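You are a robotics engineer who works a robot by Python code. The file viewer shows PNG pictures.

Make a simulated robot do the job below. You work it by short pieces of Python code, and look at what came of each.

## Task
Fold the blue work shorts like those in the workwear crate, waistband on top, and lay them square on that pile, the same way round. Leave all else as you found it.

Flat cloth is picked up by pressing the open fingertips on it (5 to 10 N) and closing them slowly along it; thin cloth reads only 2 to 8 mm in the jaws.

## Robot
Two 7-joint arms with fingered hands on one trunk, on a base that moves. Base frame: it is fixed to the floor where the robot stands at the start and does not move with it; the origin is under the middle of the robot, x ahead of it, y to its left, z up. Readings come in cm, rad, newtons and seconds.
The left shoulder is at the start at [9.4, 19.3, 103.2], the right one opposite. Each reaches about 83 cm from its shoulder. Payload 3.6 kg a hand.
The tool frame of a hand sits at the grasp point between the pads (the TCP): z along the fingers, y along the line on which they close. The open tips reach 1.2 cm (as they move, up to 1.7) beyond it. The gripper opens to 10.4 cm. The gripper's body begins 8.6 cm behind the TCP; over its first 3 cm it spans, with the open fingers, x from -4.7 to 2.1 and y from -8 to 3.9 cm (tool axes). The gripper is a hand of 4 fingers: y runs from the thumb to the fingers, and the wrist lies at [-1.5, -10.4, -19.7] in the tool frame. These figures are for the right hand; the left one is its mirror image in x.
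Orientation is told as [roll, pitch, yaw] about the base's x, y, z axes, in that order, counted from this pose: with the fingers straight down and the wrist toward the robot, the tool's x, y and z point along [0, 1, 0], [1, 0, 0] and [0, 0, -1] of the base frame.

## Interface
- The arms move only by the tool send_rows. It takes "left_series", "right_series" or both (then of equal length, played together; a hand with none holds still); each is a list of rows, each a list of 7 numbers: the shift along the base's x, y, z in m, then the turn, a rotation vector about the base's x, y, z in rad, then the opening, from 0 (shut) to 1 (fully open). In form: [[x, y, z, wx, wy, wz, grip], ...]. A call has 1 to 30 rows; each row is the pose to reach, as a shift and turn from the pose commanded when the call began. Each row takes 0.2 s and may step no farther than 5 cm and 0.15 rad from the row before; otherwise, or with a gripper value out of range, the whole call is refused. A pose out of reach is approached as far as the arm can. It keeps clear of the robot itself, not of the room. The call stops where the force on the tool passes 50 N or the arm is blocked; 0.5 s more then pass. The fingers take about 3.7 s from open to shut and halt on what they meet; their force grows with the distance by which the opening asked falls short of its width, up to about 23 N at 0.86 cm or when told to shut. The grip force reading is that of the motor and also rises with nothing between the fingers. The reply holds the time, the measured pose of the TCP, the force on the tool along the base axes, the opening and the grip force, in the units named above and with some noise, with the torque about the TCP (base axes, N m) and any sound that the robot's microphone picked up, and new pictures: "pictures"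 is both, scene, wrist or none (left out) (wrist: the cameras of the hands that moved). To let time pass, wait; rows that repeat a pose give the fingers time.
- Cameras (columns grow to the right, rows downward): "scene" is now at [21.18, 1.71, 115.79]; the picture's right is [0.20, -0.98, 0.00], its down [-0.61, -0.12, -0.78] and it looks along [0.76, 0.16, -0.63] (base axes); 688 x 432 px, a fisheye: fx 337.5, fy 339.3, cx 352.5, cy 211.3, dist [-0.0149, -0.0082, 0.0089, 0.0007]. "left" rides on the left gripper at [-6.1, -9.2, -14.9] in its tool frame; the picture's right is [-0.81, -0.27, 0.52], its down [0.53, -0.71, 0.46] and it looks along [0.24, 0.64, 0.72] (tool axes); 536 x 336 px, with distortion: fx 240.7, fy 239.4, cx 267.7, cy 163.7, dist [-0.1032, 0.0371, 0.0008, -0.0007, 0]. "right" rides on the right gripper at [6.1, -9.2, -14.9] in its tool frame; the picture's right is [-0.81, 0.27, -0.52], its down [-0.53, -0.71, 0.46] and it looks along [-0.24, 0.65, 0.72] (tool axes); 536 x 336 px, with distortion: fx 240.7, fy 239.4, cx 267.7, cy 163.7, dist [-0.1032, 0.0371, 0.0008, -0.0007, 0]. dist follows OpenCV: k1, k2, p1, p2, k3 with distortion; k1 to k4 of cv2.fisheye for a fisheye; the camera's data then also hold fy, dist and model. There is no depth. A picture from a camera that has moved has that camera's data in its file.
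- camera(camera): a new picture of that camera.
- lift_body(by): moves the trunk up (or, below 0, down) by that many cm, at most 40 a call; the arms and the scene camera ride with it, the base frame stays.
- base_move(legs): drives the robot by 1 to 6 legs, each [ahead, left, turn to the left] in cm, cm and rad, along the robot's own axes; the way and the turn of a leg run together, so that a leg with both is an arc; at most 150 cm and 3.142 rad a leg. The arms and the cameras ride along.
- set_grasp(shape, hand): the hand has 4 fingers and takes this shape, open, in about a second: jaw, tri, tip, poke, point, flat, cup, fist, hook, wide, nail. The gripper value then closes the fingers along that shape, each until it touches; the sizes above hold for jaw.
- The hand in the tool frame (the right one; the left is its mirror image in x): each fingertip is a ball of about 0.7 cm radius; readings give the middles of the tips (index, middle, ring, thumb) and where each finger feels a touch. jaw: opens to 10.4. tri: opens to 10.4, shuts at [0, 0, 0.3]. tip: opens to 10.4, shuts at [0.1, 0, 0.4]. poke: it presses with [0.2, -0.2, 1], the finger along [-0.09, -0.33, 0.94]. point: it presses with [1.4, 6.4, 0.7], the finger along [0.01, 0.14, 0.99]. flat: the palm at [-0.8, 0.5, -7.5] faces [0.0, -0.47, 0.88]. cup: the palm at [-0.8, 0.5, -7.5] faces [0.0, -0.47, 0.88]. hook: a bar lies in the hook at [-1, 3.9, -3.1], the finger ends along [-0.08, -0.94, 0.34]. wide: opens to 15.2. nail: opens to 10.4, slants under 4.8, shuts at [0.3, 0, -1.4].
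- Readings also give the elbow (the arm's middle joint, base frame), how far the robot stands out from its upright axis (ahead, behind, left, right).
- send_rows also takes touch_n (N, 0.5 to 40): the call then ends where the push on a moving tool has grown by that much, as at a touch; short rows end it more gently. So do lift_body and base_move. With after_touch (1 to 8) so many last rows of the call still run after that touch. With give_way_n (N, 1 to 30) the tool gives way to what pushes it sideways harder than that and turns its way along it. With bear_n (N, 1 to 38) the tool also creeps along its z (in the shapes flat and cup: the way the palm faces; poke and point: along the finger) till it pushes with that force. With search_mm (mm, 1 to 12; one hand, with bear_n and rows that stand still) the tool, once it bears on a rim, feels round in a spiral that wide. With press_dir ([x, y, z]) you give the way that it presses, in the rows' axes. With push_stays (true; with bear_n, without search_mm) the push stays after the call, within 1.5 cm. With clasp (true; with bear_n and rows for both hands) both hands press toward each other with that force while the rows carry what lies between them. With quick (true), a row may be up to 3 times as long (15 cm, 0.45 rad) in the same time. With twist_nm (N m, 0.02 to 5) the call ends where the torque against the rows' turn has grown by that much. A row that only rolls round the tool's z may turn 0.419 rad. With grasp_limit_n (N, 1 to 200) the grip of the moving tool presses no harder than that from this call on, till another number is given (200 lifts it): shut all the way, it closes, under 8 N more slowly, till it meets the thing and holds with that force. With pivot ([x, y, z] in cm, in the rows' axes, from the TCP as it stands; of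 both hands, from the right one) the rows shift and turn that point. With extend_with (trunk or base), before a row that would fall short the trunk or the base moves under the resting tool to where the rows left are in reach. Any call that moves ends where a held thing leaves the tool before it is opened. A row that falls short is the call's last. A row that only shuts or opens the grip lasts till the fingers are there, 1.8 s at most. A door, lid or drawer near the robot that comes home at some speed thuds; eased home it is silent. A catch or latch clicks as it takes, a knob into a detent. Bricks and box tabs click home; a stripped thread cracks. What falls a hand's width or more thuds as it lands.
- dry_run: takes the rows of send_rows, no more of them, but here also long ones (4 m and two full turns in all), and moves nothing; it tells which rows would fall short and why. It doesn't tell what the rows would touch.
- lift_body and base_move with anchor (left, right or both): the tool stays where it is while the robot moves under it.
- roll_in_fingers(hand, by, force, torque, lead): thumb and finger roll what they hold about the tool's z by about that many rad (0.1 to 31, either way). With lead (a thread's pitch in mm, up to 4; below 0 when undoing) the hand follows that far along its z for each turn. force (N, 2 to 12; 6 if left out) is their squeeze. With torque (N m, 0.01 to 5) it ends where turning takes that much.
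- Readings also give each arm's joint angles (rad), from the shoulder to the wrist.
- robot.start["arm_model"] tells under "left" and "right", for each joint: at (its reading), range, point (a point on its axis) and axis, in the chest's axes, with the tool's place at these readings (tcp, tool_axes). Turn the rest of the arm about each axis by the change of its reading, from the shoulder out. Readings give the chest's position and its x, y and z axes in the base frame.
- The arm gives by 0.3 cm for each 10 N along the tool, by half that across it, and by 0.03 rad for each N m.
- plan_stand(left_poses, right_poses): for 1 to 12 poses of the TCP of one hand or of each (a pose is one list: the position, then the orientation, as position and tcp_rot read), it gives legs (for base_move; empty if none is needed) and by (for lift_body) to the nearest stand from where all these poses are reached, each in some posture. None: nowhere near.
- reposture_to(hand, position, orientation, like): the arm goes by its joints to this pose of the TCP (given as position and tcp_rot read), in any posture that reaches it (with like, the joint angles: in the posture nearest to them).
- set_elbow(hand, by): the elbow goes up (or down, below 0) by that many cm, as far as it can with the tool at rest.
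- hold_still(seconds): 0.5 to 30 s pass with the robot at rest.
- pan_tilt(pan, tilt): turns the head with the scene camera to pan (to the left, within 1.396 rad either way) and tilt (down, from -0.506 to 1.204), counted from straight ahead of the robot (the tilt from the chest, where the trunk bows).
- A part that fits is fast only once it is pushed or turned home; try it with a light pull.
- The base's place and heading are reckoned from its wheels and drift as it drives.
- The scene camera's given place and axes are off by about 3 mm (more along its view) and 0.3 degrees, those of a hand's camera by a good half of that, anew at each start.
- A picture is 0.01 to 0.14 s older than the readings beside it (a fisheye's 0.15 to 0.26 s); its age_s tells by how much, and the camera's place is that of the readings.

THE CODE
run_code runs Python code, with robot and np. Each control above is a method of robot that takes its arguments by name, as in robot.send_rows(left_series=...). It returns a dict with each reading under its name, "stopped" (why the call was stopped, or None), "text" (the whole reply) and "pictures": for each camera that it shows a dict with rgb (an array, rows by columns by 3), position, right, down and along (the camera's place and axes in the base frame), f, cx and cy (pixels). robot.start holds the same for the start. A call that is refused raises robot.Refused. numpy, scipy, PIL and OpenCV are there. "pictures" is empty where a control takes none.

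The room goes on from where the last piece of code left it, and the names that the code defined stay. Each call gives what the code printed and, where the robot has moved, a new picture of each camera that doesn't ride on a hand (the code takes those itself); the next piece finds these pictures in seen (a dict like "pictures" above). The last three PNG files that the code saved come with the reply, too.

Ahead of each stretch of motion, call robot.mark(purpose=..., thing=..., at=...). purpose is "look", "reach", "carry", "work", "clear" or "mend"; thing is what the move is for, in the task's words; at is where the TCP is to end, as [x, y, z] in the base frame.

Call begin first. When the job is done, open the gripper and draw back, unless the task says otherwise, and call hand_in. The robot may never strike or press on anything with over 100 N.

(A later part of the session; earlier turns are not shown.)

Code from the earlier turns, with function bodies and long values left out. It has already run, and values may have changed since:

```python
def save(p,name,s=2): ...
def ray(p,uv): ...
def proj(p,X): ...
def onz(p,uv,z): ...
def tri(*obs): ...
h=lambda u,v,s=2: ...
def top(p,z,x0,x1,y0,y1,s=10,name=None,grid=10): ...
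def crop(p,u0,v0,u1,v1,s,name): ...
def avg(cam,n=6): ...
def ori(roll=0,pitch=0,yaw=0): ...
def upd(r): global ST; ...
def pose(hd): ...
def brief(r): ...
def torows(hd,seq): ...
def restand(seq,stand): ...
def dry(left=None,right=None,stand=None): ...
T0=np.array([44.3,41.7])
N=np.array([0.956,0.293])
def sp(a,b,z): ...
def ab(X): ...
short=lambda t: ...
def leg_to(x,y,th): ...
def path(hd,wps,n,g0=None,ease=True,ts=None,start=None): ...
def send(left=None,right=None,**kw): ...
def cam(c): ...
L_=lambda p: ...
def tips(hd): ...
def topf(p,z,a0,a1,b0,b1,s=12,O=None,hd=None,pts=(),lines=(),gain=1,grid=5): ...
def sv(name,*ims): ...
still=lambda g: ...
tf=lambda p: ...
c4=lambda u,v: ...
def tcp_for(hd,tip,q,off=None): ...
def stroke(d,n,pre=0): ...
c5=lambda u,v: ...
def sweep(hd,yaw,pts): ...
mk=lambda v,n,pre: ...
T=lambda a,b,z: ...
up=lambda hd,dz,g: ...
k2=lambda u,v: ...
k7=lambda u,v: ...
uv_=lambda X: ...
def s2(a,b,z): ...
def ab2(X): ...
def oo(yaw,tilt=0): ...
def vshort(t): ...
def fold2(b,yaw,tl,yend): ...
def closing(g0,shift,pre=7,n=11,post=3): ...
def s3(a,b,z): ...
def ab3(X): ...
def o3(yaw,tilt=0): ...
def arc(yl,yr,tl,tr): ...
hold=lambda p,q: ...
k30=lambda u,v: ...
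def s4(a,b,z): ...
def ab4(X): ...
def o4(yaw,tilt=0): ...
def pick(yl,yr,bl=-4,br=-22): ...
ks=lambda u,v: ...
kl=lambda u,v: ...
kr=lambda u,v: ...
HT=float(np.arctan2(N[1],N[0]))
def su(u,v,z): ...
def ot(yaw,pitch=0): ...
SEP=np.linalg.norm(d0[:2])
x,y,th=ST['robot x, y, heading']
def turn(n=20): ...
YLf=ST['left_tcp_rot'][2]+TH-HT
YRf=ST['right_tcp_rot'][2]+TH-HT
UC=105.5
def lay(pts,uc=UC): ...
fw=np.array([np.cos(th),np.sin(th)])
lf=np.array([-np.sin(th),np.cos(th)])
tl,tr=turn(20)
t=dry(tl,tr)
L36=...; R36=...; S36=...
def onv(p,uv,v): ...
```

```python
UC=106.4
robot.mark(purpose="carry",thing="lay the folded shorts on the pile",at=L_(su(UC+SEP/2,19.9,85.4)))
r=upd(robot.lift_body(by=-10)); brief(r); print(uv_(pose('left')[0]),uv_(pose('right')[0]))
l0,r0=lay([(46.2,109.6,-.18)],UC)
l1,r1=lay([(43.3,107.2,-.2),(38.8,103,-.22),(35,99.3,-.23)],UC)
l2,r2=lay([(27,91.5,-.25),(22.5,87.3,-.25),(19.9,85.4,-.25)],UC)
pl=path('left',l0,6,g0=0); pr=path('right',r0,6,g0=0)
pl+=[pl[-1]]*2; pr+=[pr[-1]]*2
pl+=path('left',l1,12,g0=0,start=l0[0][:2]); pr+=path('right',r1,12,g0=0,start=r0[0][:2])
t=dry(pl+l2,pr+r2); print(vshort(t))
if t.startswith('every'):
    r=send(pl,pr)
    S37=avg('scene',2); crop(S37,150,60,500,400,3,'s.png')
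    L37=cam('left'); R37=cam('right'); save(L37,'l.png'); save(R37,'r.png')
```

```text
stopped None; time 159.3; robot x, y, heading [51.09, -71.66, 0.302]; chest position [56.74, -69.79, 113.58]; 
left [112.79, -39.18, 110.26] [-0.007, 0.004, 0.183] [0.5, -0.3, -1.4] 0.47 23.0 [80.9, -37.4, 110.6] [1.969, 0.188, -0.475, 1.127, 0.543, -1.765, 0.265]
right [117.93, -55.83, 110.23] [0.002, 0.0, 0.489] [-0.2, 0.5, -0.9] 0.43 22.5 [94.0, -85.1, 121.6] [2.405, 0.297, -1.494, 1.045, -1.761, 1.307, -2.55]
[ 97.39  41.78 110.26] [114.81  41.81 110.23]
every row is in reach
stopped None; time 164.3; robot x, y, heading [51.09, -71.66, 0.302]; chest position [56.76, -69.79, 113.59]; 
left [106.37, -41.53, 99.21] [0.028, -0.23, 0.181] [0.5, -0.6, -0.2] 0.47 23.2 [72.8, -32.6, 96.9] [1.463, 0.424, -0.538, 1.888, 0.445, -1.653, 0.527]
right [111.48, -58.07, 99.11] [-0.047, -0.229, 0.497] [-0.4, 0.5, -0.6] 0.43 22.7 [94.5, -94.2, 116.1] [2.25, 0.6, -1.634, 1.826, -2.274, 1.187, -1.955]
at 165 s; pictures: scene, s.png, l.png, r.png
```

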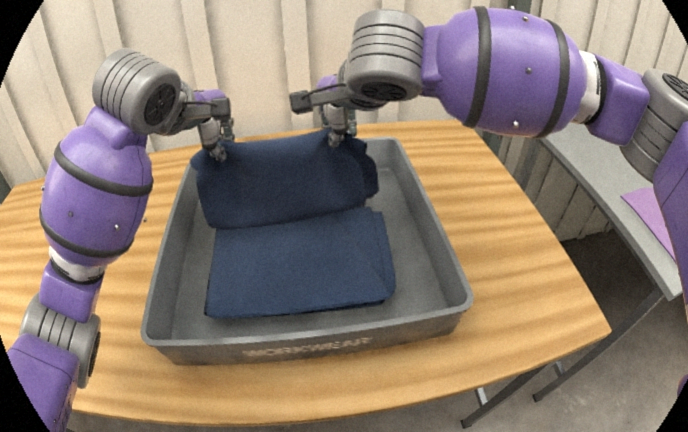

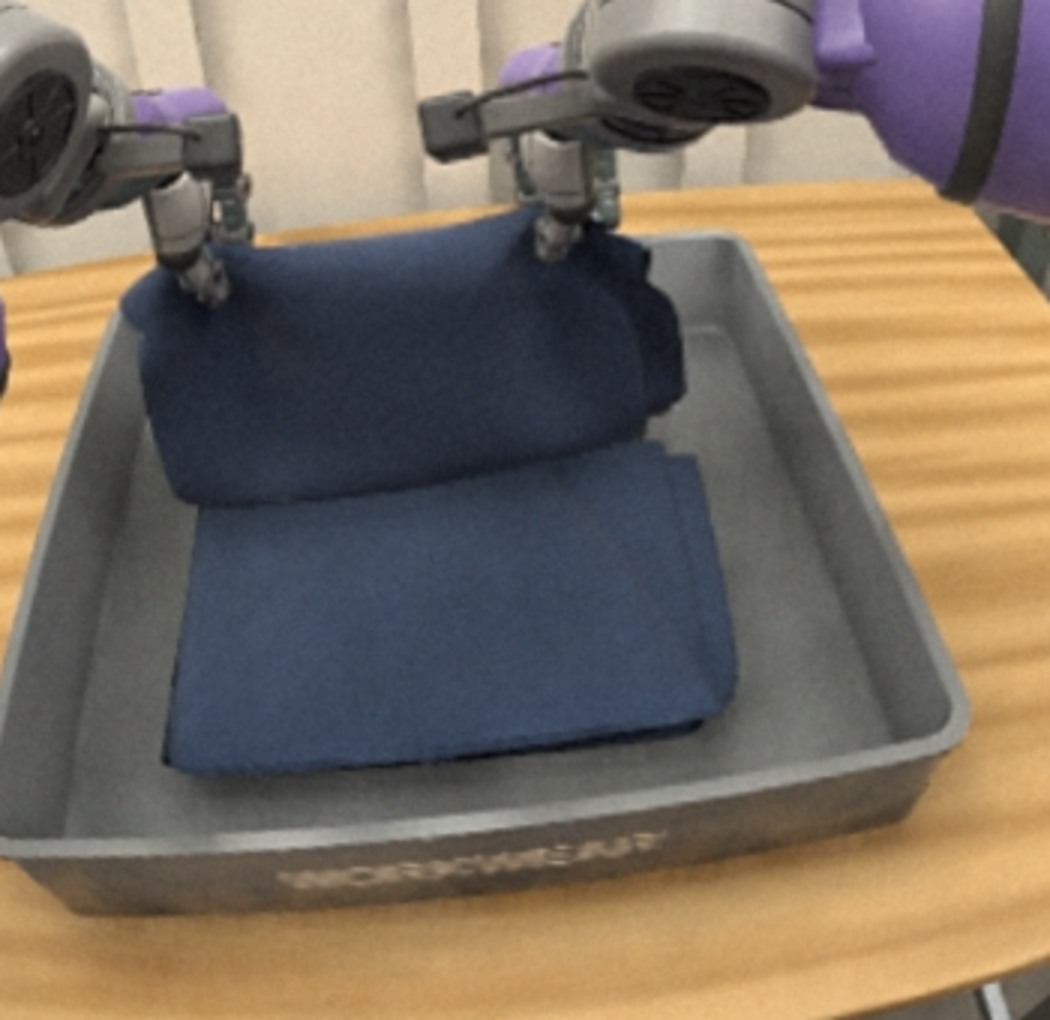

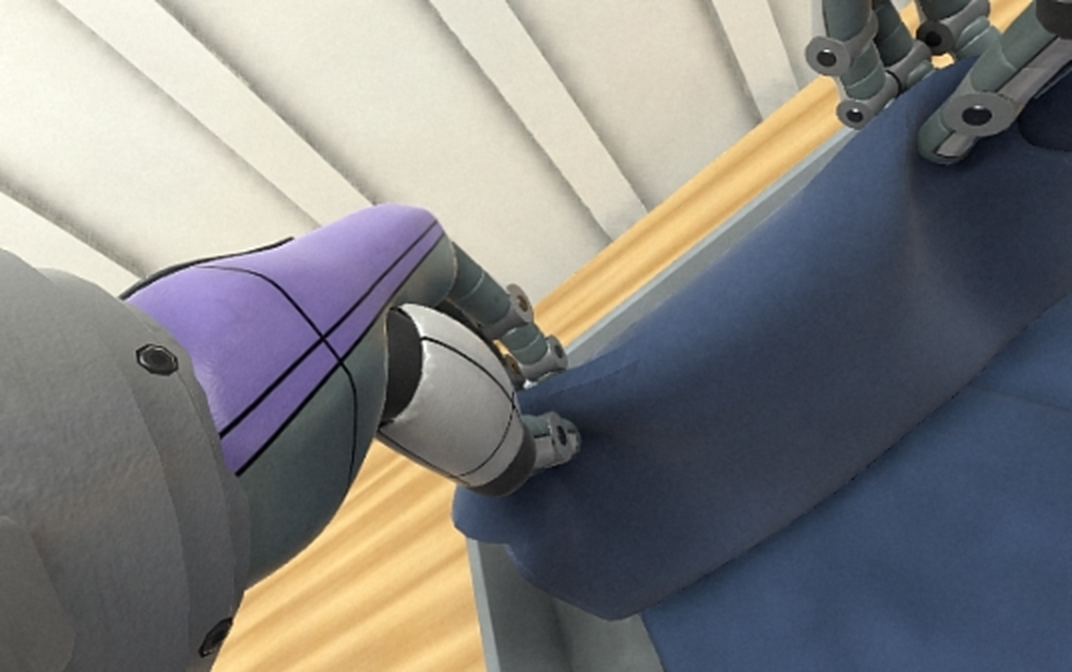

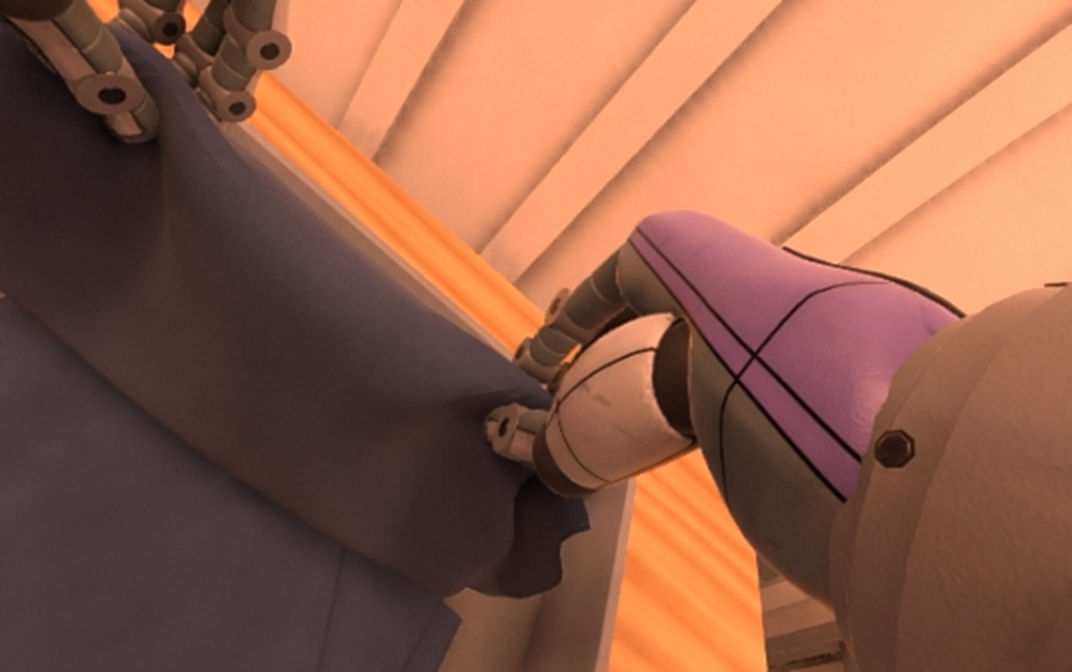

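```python
l2,r2=lay([(27,91.5,-.25),(22.6,87.6,-.25),(20.0,85.8,-.25)],UC)
pl=path('left',l2,14,g0=0); pr=path('right',r2,14,g0=0)
t=dry(pl,pr); print(vshort(t))
if t.startswith('every'):
    r=send(pl[:9],pr[:9]); print('elbow',uv_(np.array(r['left_elbow'])))
    if r['stopped'] is None and r['left_elbow'][2]>89.5:
        r=send(pl[9:],pr[9:]); print('elbow',uv_(np.array(r['left_elbow'])))
    print(uv_(pose('left')[0]),uv_(pose('right')[0]))
    S38=avg('scene',3); crop(S38,130,100,500,400,3,'s.png')
    L38=cam('left'); R38=cam('right'); sv('lr.png',L38['rgb'],R38['rgb'])
    sv('a.png',topf(S38,84,82,132,3,56,14,O=T0,hd=HT,gain=1.5,lines=[[(92.5,44.2),(111.3,44.5),(111.5,40),(113.7,37.3),(121.6,37.4),(120.6,17.5),(93,17.4),(92.5,44.2)]]))
```

```text
every row is in reach
stopped None; time 166.9; robot x, y, heading [51.1, -71.66, 0.302]; chest position [56.76, -69.79, 113.64]; 
left [96.93, -44.36, 89.71] [0.026, -0.25, 0.182] [1.2, 0.0, -0.8] 0.47 23.1 [62.9, -31.3, 90.4] [1.063, 0.578, -0.572, 2.283, 0.283, -1.59, 0.689]
right [101.97, -60.96, 89.79] [-0.051, -0.243, 0.504] [0.2, 0.1, -0.6] 0.43 22.8 [94.0, -96.8, 110.8] [2.065, 0.688, -1.738, 2.215, -2.623, 1.344, -1.642]
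elbow [75.24 -3.61 90.4 ]
stopped None; time 168.6; robot x, y, heading [51.1, -71.66, 0.302]; chest position [56.77, -69.79, 113.61]; 
left [92.15, -45.82, 85.86] [0.026, -0.25, 0.183] [3.0, 0.2, 2.0] 0.47 22.4 [57.6, -31.2, 88.7] [0.867, 0.641, -0.602, 2.421, 0.157, -1.541, 0.757]
right [97.22, -62.4, 85.95] [-0.049, -0.248, 0.496] [2.1, 0.4, 2.9] 0.43 22.8 [93.8, -96.8, 108.2] [1.974, 0.681, -1.829, 2.347, -2.798, 1.463, -1.506]
elbow [73.59 -8.64 88.7 ]
[97.69 20.1  85.86] [115.03  20.09  85.95]
at 169 s; pictures: scene, s.png, lr.png, a.png
```

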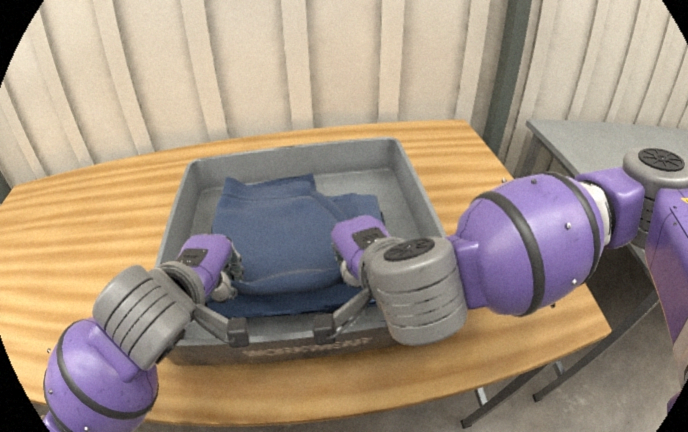

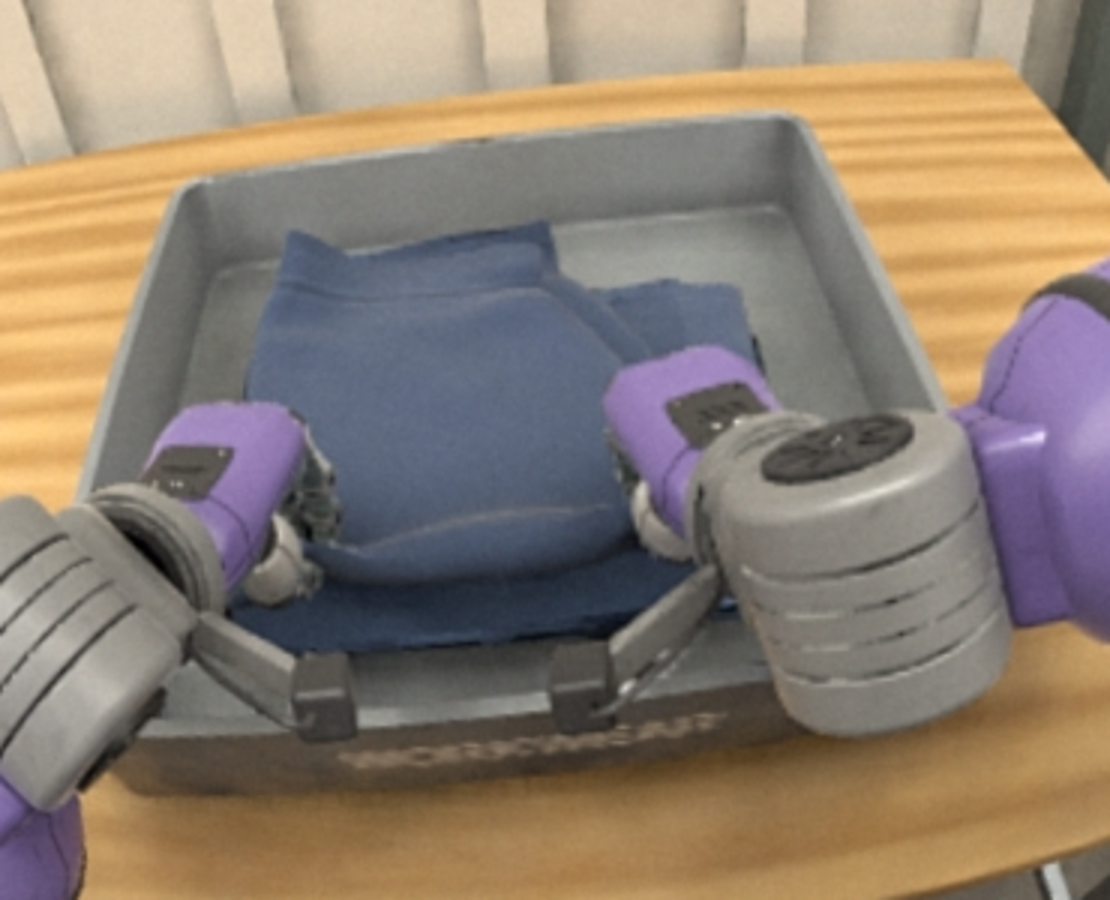

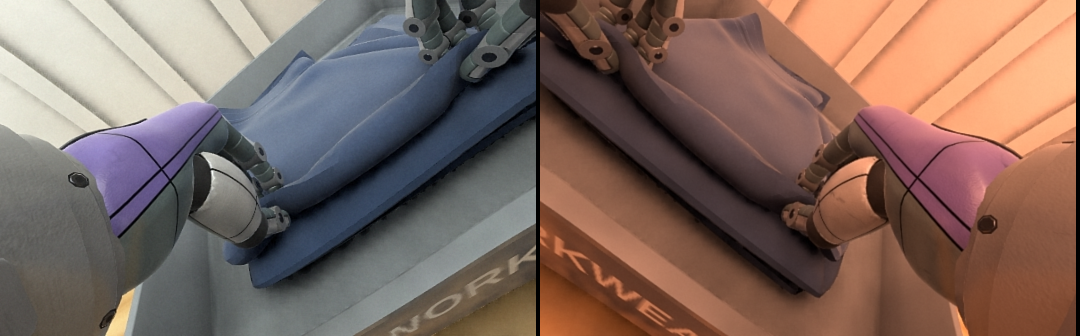

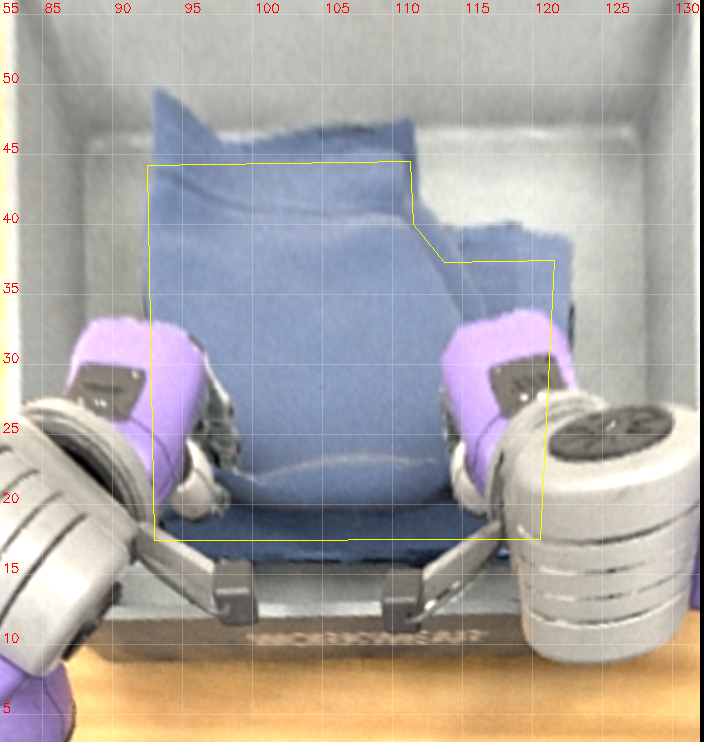

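```python
print(r['text'])
L38=avg('left',3); R38=avg('right',3)
for p,n in ((L38,'l.png'),(R38,'r.png')):
    q=dict(p); q['rgb']=np.clip(p['rgb']*1.5,0,255).astype(np.uint8); save(q,n)
ims=[]
for z in (83,84.3):
    ims.append(np.vstack([topf(L38,z,86,128,6,28,14,O=T0,hd=HT,gain=1.8),topf(R38,z,86,128,6,28,14,O=T0,hd=HT,gain=1.8),topf(S38,z,86,128,6,28,14,O=T0,hd=HT,gain=1.8)]))
sv('a.png',*ims)
```

```text
time: 168.6
left_position: [92.15, -45.82, 85.86]
left_tcp_rot: [0.026, -0.25, 0.183]
left_ft_force: [3.0, 0.2, 2.0]
left_torque: [0.01, 0.01, 0.01]
left_width: 0.47
left_finger_force: 22.4
left_shape: jaw
left_fingertips: [[-0.82, 1.03, 0.38], [1.11, 1.05, 0.42], [2.69, 0.62, 0.14], [-0.09, -0.75, 0.19]]
left_joint angles: [0.867, 0.641, -0.602, 2.421, 0.157, -1.541, 0.757]
left_elbow: [57.6, -31.2, 88.7]
right_position: [97.22, -62.4, 85.95]
right_tcp_rot: [-0.049, -0.248, 0.496]
right_ft_force: [2.1, 0.4, 2.9]
right_torque: [0.02, -0.06, 0.02]
right_width: 0.43
right_finger_force: 22.8
right_shape: jaw
right_fingertips: [[0.74, 1.38, 0.47], [-1.1, 0.94, 0.32], [-2.63, 0.5, -0.02], [0.51, -0.39, 0.07]]
right_joint angles: [1.974, 0.681, -1.829, 2.347, -2.798, 1.463, -1.506]
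right_elbow: [93.8, -96.8, 108.2]
left joints allow a turn about the tool's z of: [4.538, -1.047]
right joints allow a turn about the tool's z of: [5.76, -1.222]
trunk travel left (down, up): [-35.8, 17.8]
robot x, y, heading: [51.1, -71.66, 0.302]
stands out: [51.0, 27.0, 44.0, 44.0]
chest position: [56.77, -69.79, 113.61]
chest axes: [[0.8177, 0.2532, -0.5169], [-0.2958, 0.9552, 0.0], [0.4938, 0.1529, 0.856]]
head pan, tilt: [-0.152, 0.752]
at 169 s; pictures: l.png, r.png, a.png
```

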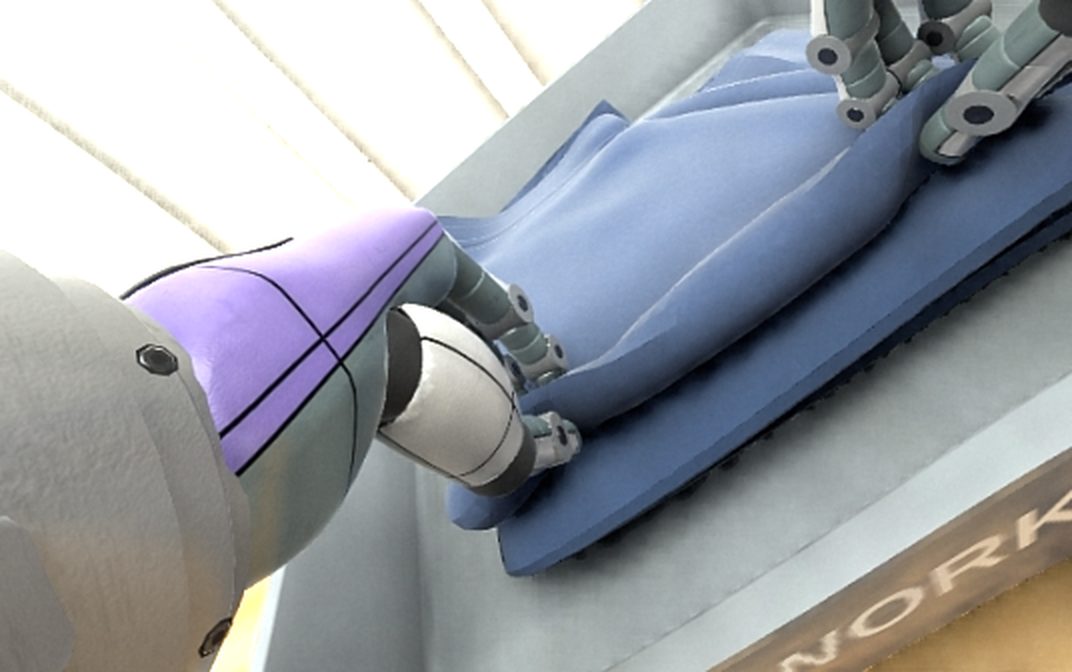

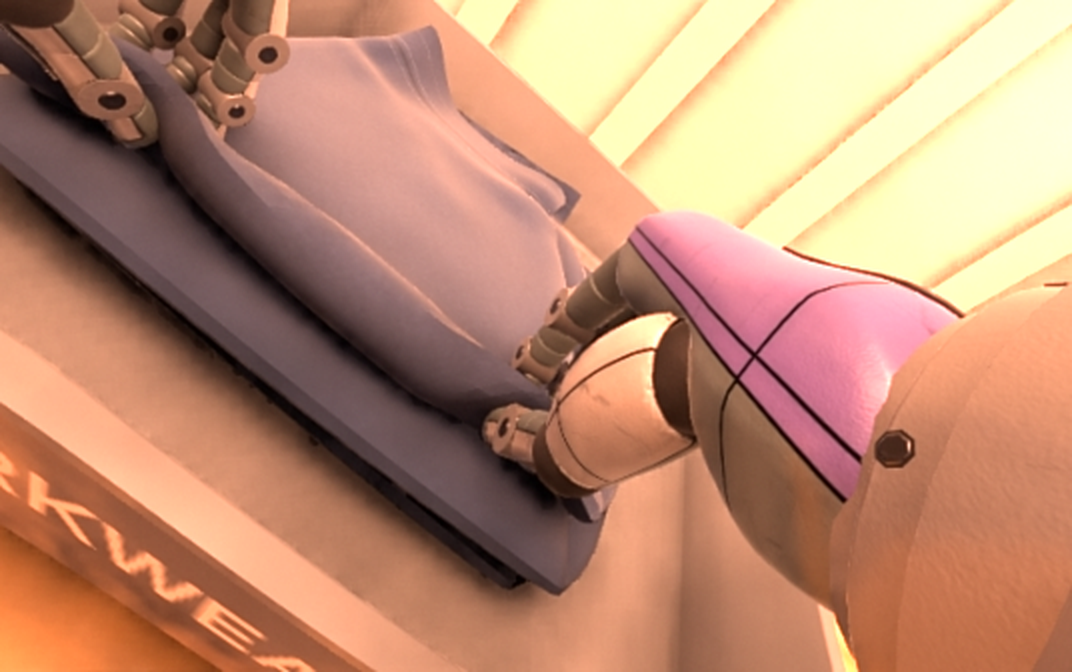

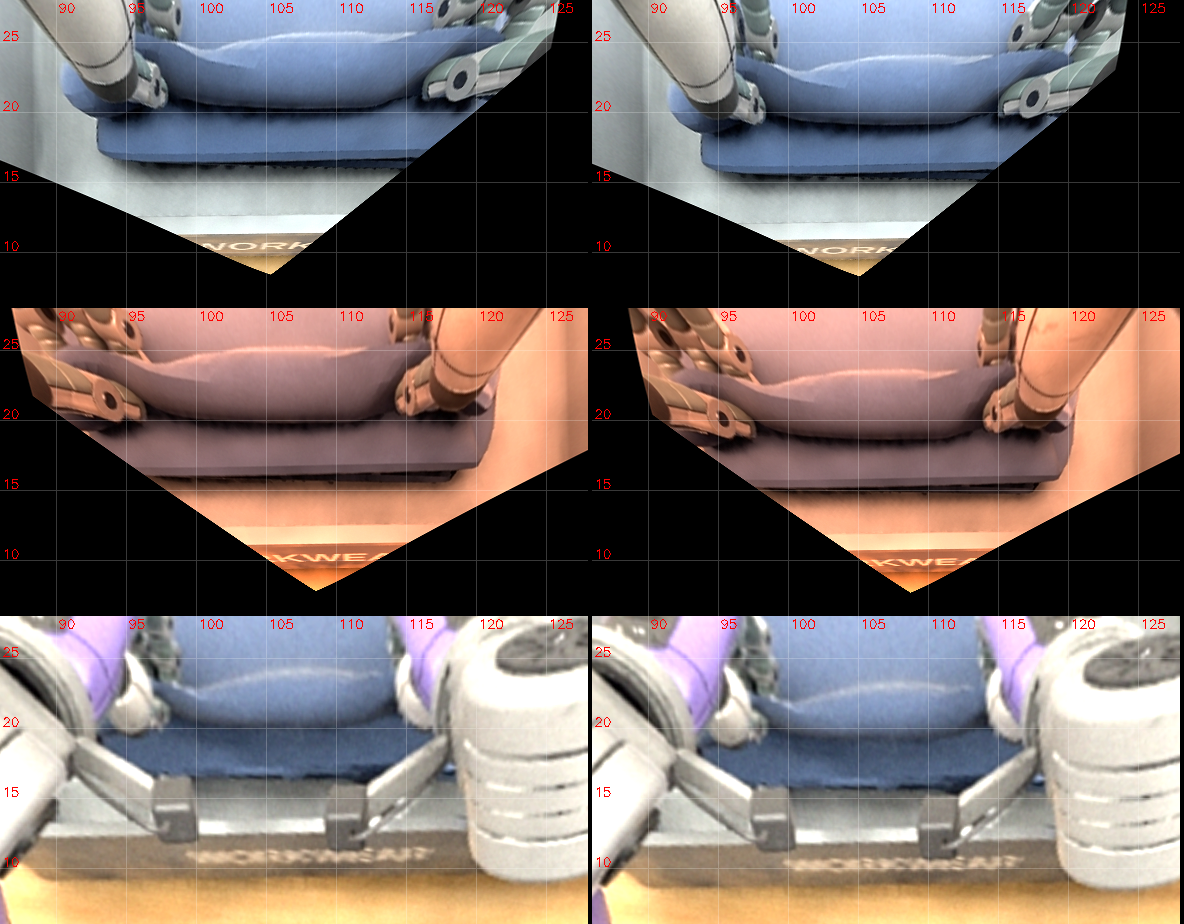

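```python
l3,r3=lay([(19.5,86.6,-.16),(18.1,86.6,-.06)],UC-.1)
pl=path('left',l3,6,g0=0); pr=path('right',r3,6,g0=0)
t=dry(pl,pr); print(vshort(t))
if t.startswith('every'):
    robot.mark(purpose="carry",thing="square the folded shorts on the pile",at=L_(r3[-1][0]))
    r=send(pl,pr,touch_n=5); print(r['left_torque'],r['right_torque'],uv_(pose('left')[0]),uv_(pose('right')[0]))
    S39=avg('scene',3); L39=avg('left',2); R39=avg('right',2)
    PILE=[(92.5,43.6),(111.2,43.9),(111.4,39.5),(113.6,36.8),(121.4,36.9),(120.3,16.4),(93,16.2),(92.5,43.6)]
    sv('lr.png',*[np.clip(p['rgb']*1.4,0,255).astype(np.uint8) for p in (L39,R39)])
    sv('a.png',topf(S39,84.5,82,132,6,56,14,O=T0,hd=HT,gain=1.5,lines=[PILE]),np.vstack([topf(L39,84.3,86,128,6,28,14,O=T0,hd=HT,gain=1.8),topf(R39,84.3,86,128,6,28,14,O=T0,hd=HT,gain=1.8)]))
```

```text
every row is in reach
stopped None; time 170.2; robot x, y, heading [51.09, -71.66, 0.302]; chest position [56.77, -69.79, 113.57]; 
left [90.13, -46.32, 86.56] [0.011, -0.058, 0.183] [1.8, 0.2, -0.3] 0.43 22.6 [60.6, -31.2, 89.5] [0.979, 0.606, -0.569, 2.41, 0.384, -1.768, 0.75]
right [95.26, -62.9, 86.46] [-0.009, -0.059, 0.494] [0.6, 0.7, 0.2] 0.4 22.8 [93.9, -97.0, 109.7] [2.025, 0.693, -1.752, 2.334, -2.498, 1.415, -1.574]
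[-0.02, 0.01, -0.01] [0.04, -0.07, 0.03] [97.58 18.02 86.56] [114.93  18.07  86.46]
at 170 s; pictures: scene, lr.png, a.png
```

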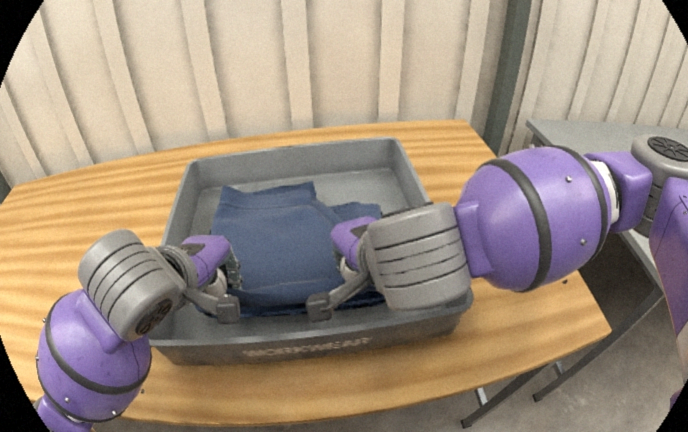

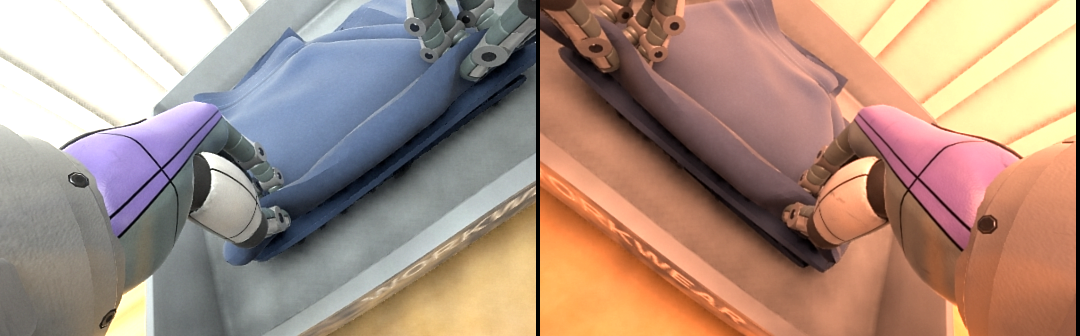

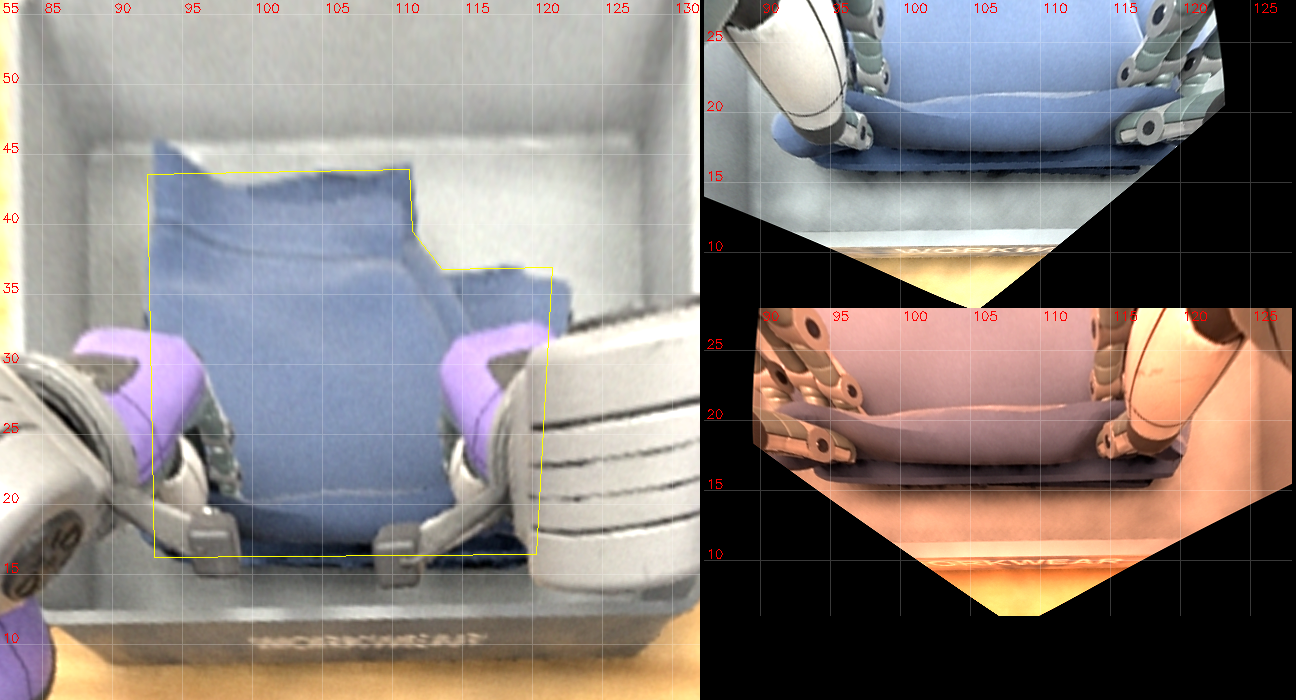

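```python
pL,qL=pose('left'); pR,qR=pose('right')
opn=lambda p,q:[(p+np.r_[N*dv,dz],q,g) for dv,dz,g in [(0,0,.1),(.1,.1,.2),(.2,.2,.3),(.3,.3,.33),(.3,.5,.33)]]
ol,orr=opn(pL,qL),opn(pR,qR)
wl=[(su(97.3,18.6,91),ot(YLf,0),.45),(su(90,21,99),ot(YLf,0),.8)]
wr=[(su(115.2,18.6,91),ot(YRf,0),.45),(su(126,21,101),ot(YRf,0),.8)]
pl=ol+path('left',wl,10,g0=.33,start=ol[-1][:2]); pr=orr+path('right',wr,10,g0=.33,start=orr[-1][:2])
t=dry(pl,pr); print(vshort(t))
if t.startswith('every'):
    robot.mark(purpose="clear",thing="let go of the folded shorts",at=L_(wr[-1][0]))
    r=send(pl,pr)
    S40=avg('scene',4); L40=avg('left',2); R40=avg('right',2)
    crop(S40,130,120,490,380,3,'s.png')
    sv('lr.png',*[np.clip(p['rgb']*1.3,0,255).astype(np.uint8) for p in (L40,R40)])
    sv('a.png',*[topf(p,84.8,84,130,8,54,11,O=T0,hd=HT,gain=1.5,lines=[PILE]) for p in (S40,L40,R40)])
```

```text
every row is in reach
stopped None; time 174.1; robot x, y, heading [51.09, -71.66, 0.302]; chest position [56.76, -69.78, 113.52]; 
left [90.73, -38.2, 98.96] [0.0, -0.002, 0.183] [0.5, -0.1, 0.1] 8.46 0.0 [61.9, -22.5, 103.1] [1.491, 0.948, -0.578, 2.269, 1.03, -1.742, 0.819]
right [101.26, -72.7, 100.99] [-0.002, -0.002, 0.494] [0.0, 0.0, 0.1] 8.32 0.1 [88.3, -107.2, 116.2] [2.314, 1.061, -1.492, 2.255, -1.887, 1.363, -2.1]
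at 174 s; pictures: scene, s.png, lr.png, a.png
```

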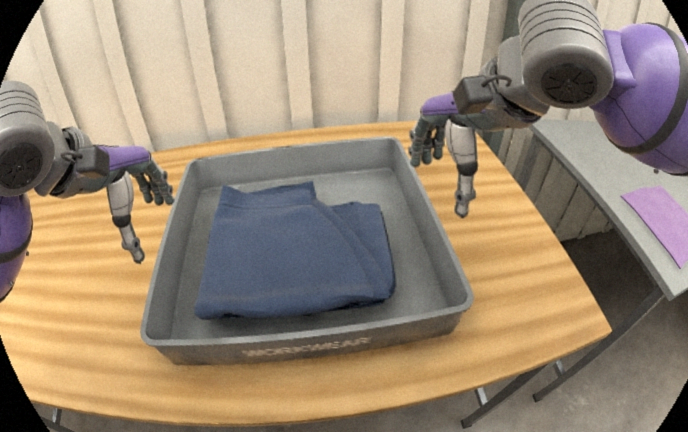

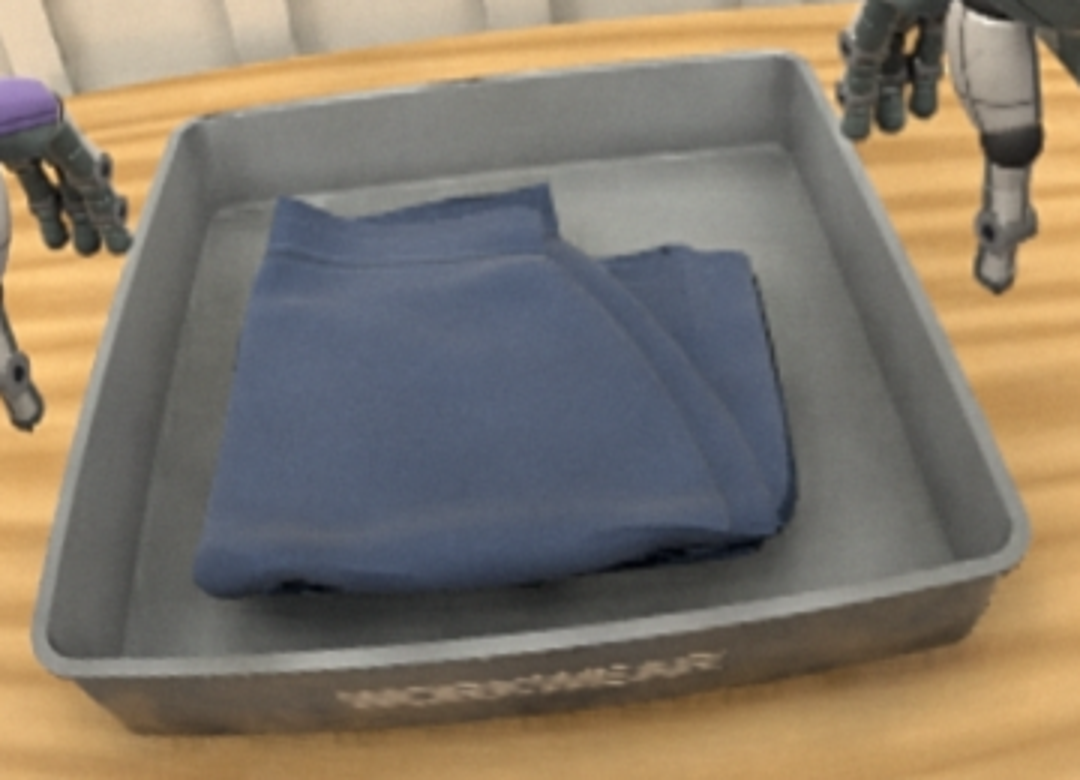

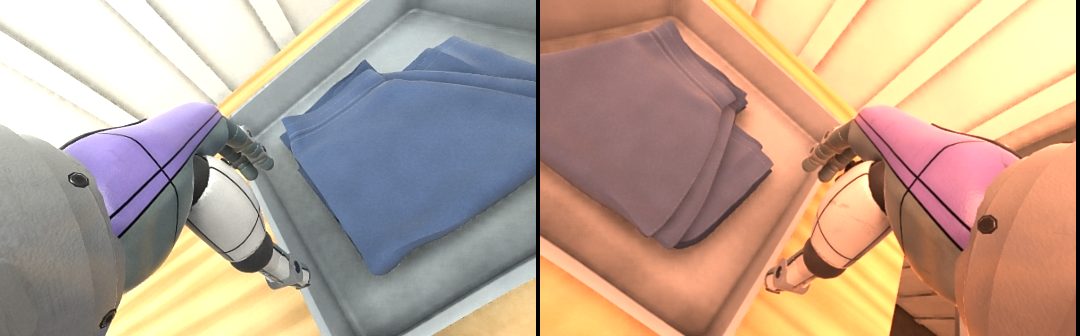

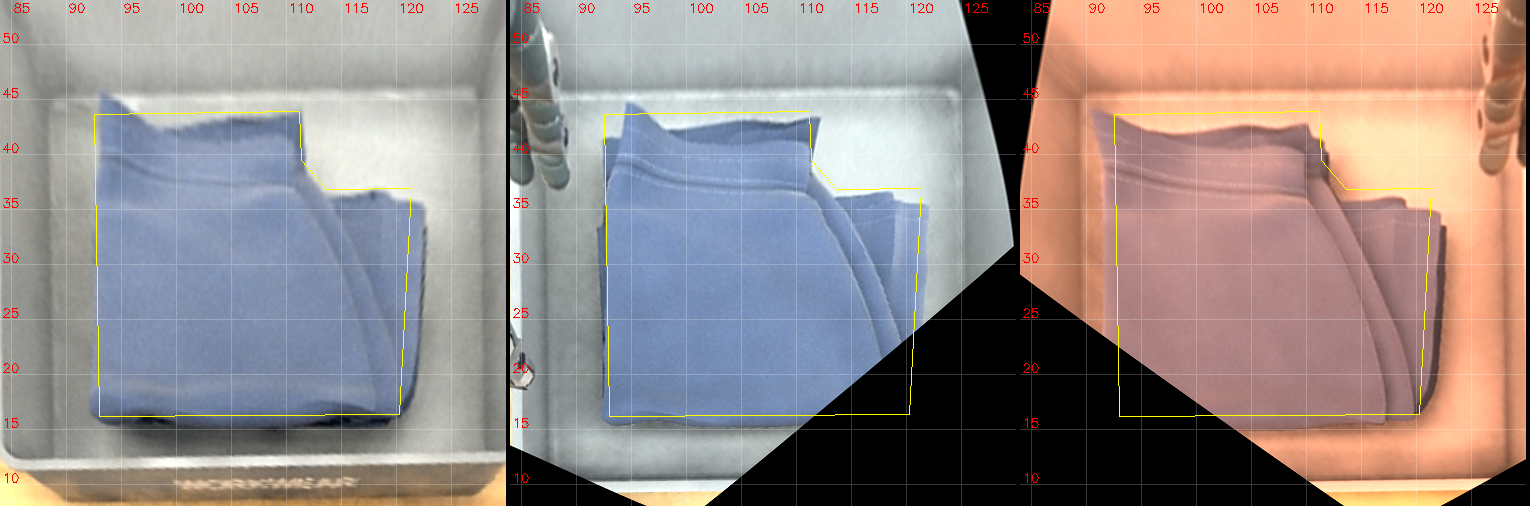

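```python
crop(L40,250,20,480,290,4,'l.png'); q=dict(R40); q['rgb']=np.clip(R40['rgb']*1.4,0,255).astype(np.uint8); crop(q,60,0,260,260,4,'r.png')
k40=lambda u,v:(130+(u+.5)/3-.5,120+(v+.5)/3-.5)
for nm,o in {'waist L':[(S40,k40(280,196)),(L40,(282,119)),(R40,(131,19))],'waist R':[(S40,k40(549,184)),(L40,(366,60)),(R40,(205,92))],'seam R':[(S40,k40(548,254)),(L40,(383,79)),(R40,(184,106))],'hem R':[(S40,k40(748,253)),(L40,(452,37)),(R40,(224,149))]}.items():
    X,e=tri(*o); print(nm,uv_(X),np.array(e).tolist())
```

```text
waist L [94.95 39.5  89.24] [[-1.5, 0.5], [0.8, -0.8], [0.9, 0.4]]
waist R [110.94  40.26  87.3 ] [[-2.5, 0.9], [0.9, -1.4], [1.4, 1.0]]
seam R [110.47  36.15  85.71] [[-2.9, -0.5], [1.5, -0.4], [1.4, 1.7]]
hem R [120.67  33.76  86.64] [[-9.2, -0.9], [3.8, -3.4], [3.6, 6.6]]
at 174 s; pictures: l.png, r.png
```

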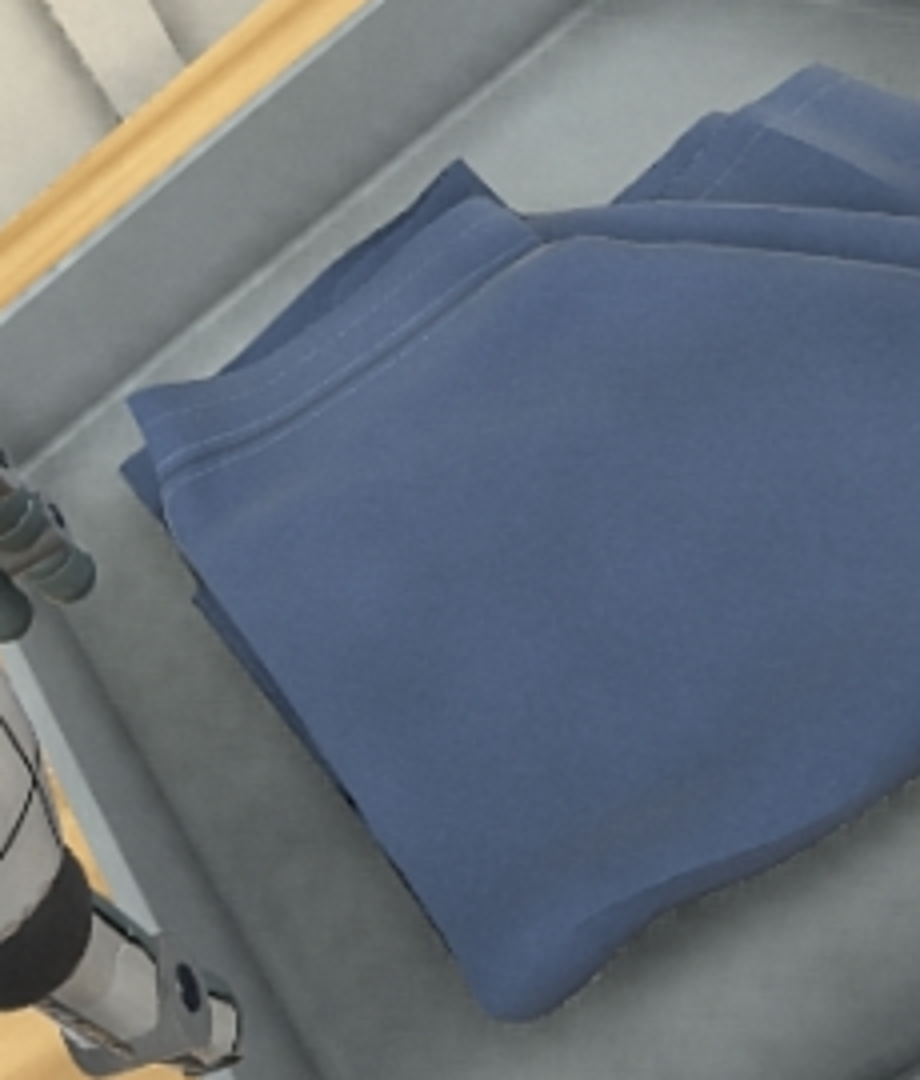

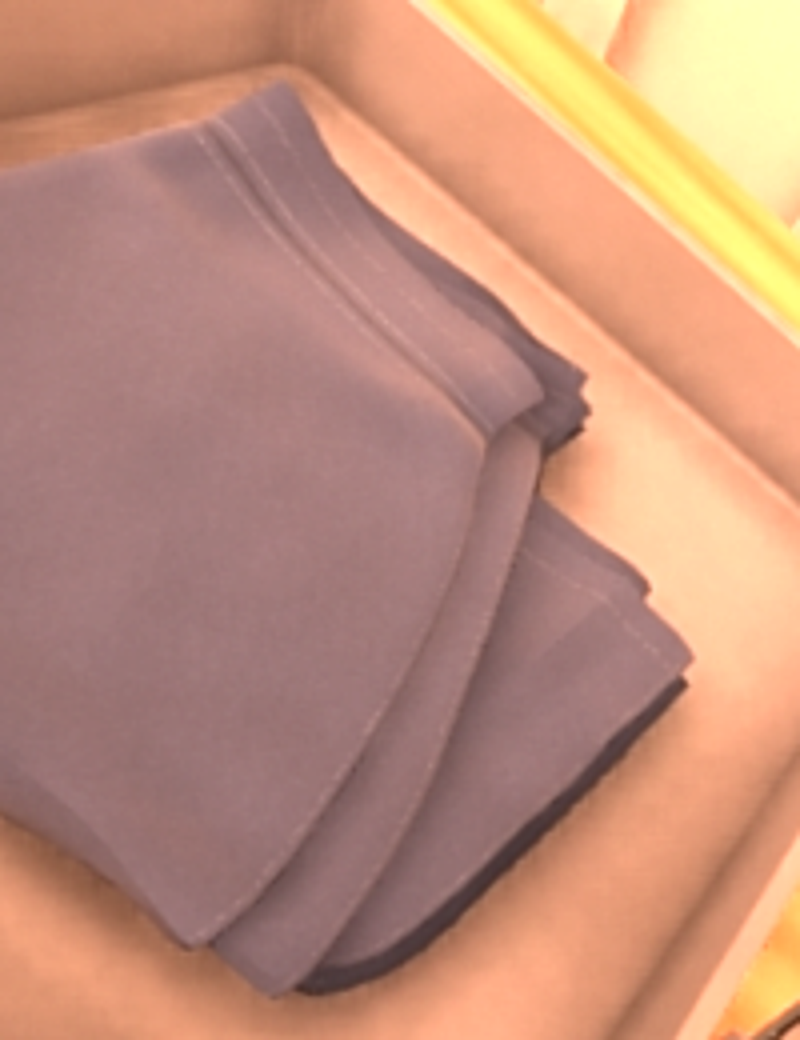

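```python
qL=ori(0,.2,HT-.4); qR=ori(0,.2,HT+.4)
TL=lambda u,v,z:(tcp_for('left',su(u,v,z),qL,[1.1,4.9,.4]),qL,.8); TR=lambda u,v,z:(tcp_for('right',su(u,v,z),qR,[-1.1,4.9,.4]),qR,.8)
wl=[TL(95.6,36.3,91.5),TL(95.6,38.4,87.8),TL(95.6,39.8,85.8)]; wr=[TR(108.8,37,91.5),TR(108.6,38.8,87.8),TR(108.6,39.8,85.8)]
ts=[0,.62,.84,1]
pl=path('left',wl,16,g0=.8,ts=ts); pr=path('right',wr,16,g0=.8,ts=ts)
t=dry(pl,pr); print(vshort(t))
if t.startswith('every'):
    robot.mark(purpose="work",thing="press the waistband flat on the pile",at=L_(wr[-1][0]))
    r=send(pl,pr)
    if r['stopped'] is None:
        r=upd(robot.send_rows(left_series=[still(.8)]*11,right_series=[still(.8)]*11,bear_n=5)); brief(r)
    print([uv_(p) for p in np.r_[tips('left'),tips('right')]])
    L41=cam('left'); R41=cam('right'); save(L41,'l.png'); save(R41,'r.png')
```

```text
every row is in reach
stopped None; time 177.8; robot x, y, heading [51.1, -71.66, 0.302]; chest position [56.75, -69.79, 113.54]; 
left [105.55, -38.68, 87.19] [-0.004, 0.202, -0.101] [0.2, 0.3, 0.5] 8.46 0.1 [72.5, -29.9, 100.3] [1.593, 0.538, -0.827, 1.433, 0.942, -1.48, 0.218]
right [109.79, -52.58, 87.17] [0.003, 0.201, 0.696] [-0.4, -0.1, 0.6] 8.32 0.2 [95.2, -84.6, 110.7] [2.058, 0.295, -1.611, 1.283, -1.873, 1.138, -2.478]
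stopped None; time 180.4; robot x, y, heading [51.1, -71.66, 0.302]; chest position [56.68, -69.82, 113.55]; 
left [105.39, -38.72, 86.37] [-0.002, 0.192, -0.101] [1.2, 0.1, 5.7] 8.5 0.0 [72.1, -29.8, 99.8] [1.569, 0.546, -0.827, 1.445, 0.932, -1.457, 0.222]
right [109.66, -52.69, 86.29] [0.0, 0.195, 0.696] [0.6, -0.1, 5.8] 8.39 0.0 [95.2, -84.7, 110.2] [2.046, 0.298, -1.62, 1.293, -1.894, 1.122, -2.464]
[array([97.2 , 38.99, 85.05]), array([95.61, 39.58, 84.99]), array([94.02, 40.32, 85.45]), array([92.88, 30.27, 86.99]), array([107.09,  38.97,  84.98]), array([108.57,  39.6 ,  84.9 ]), array([110.16,  40.29,  85.21]), array([111.38,  30.24,  86.93])]
at 180 s; pictures: scene, l.png, r.png
```

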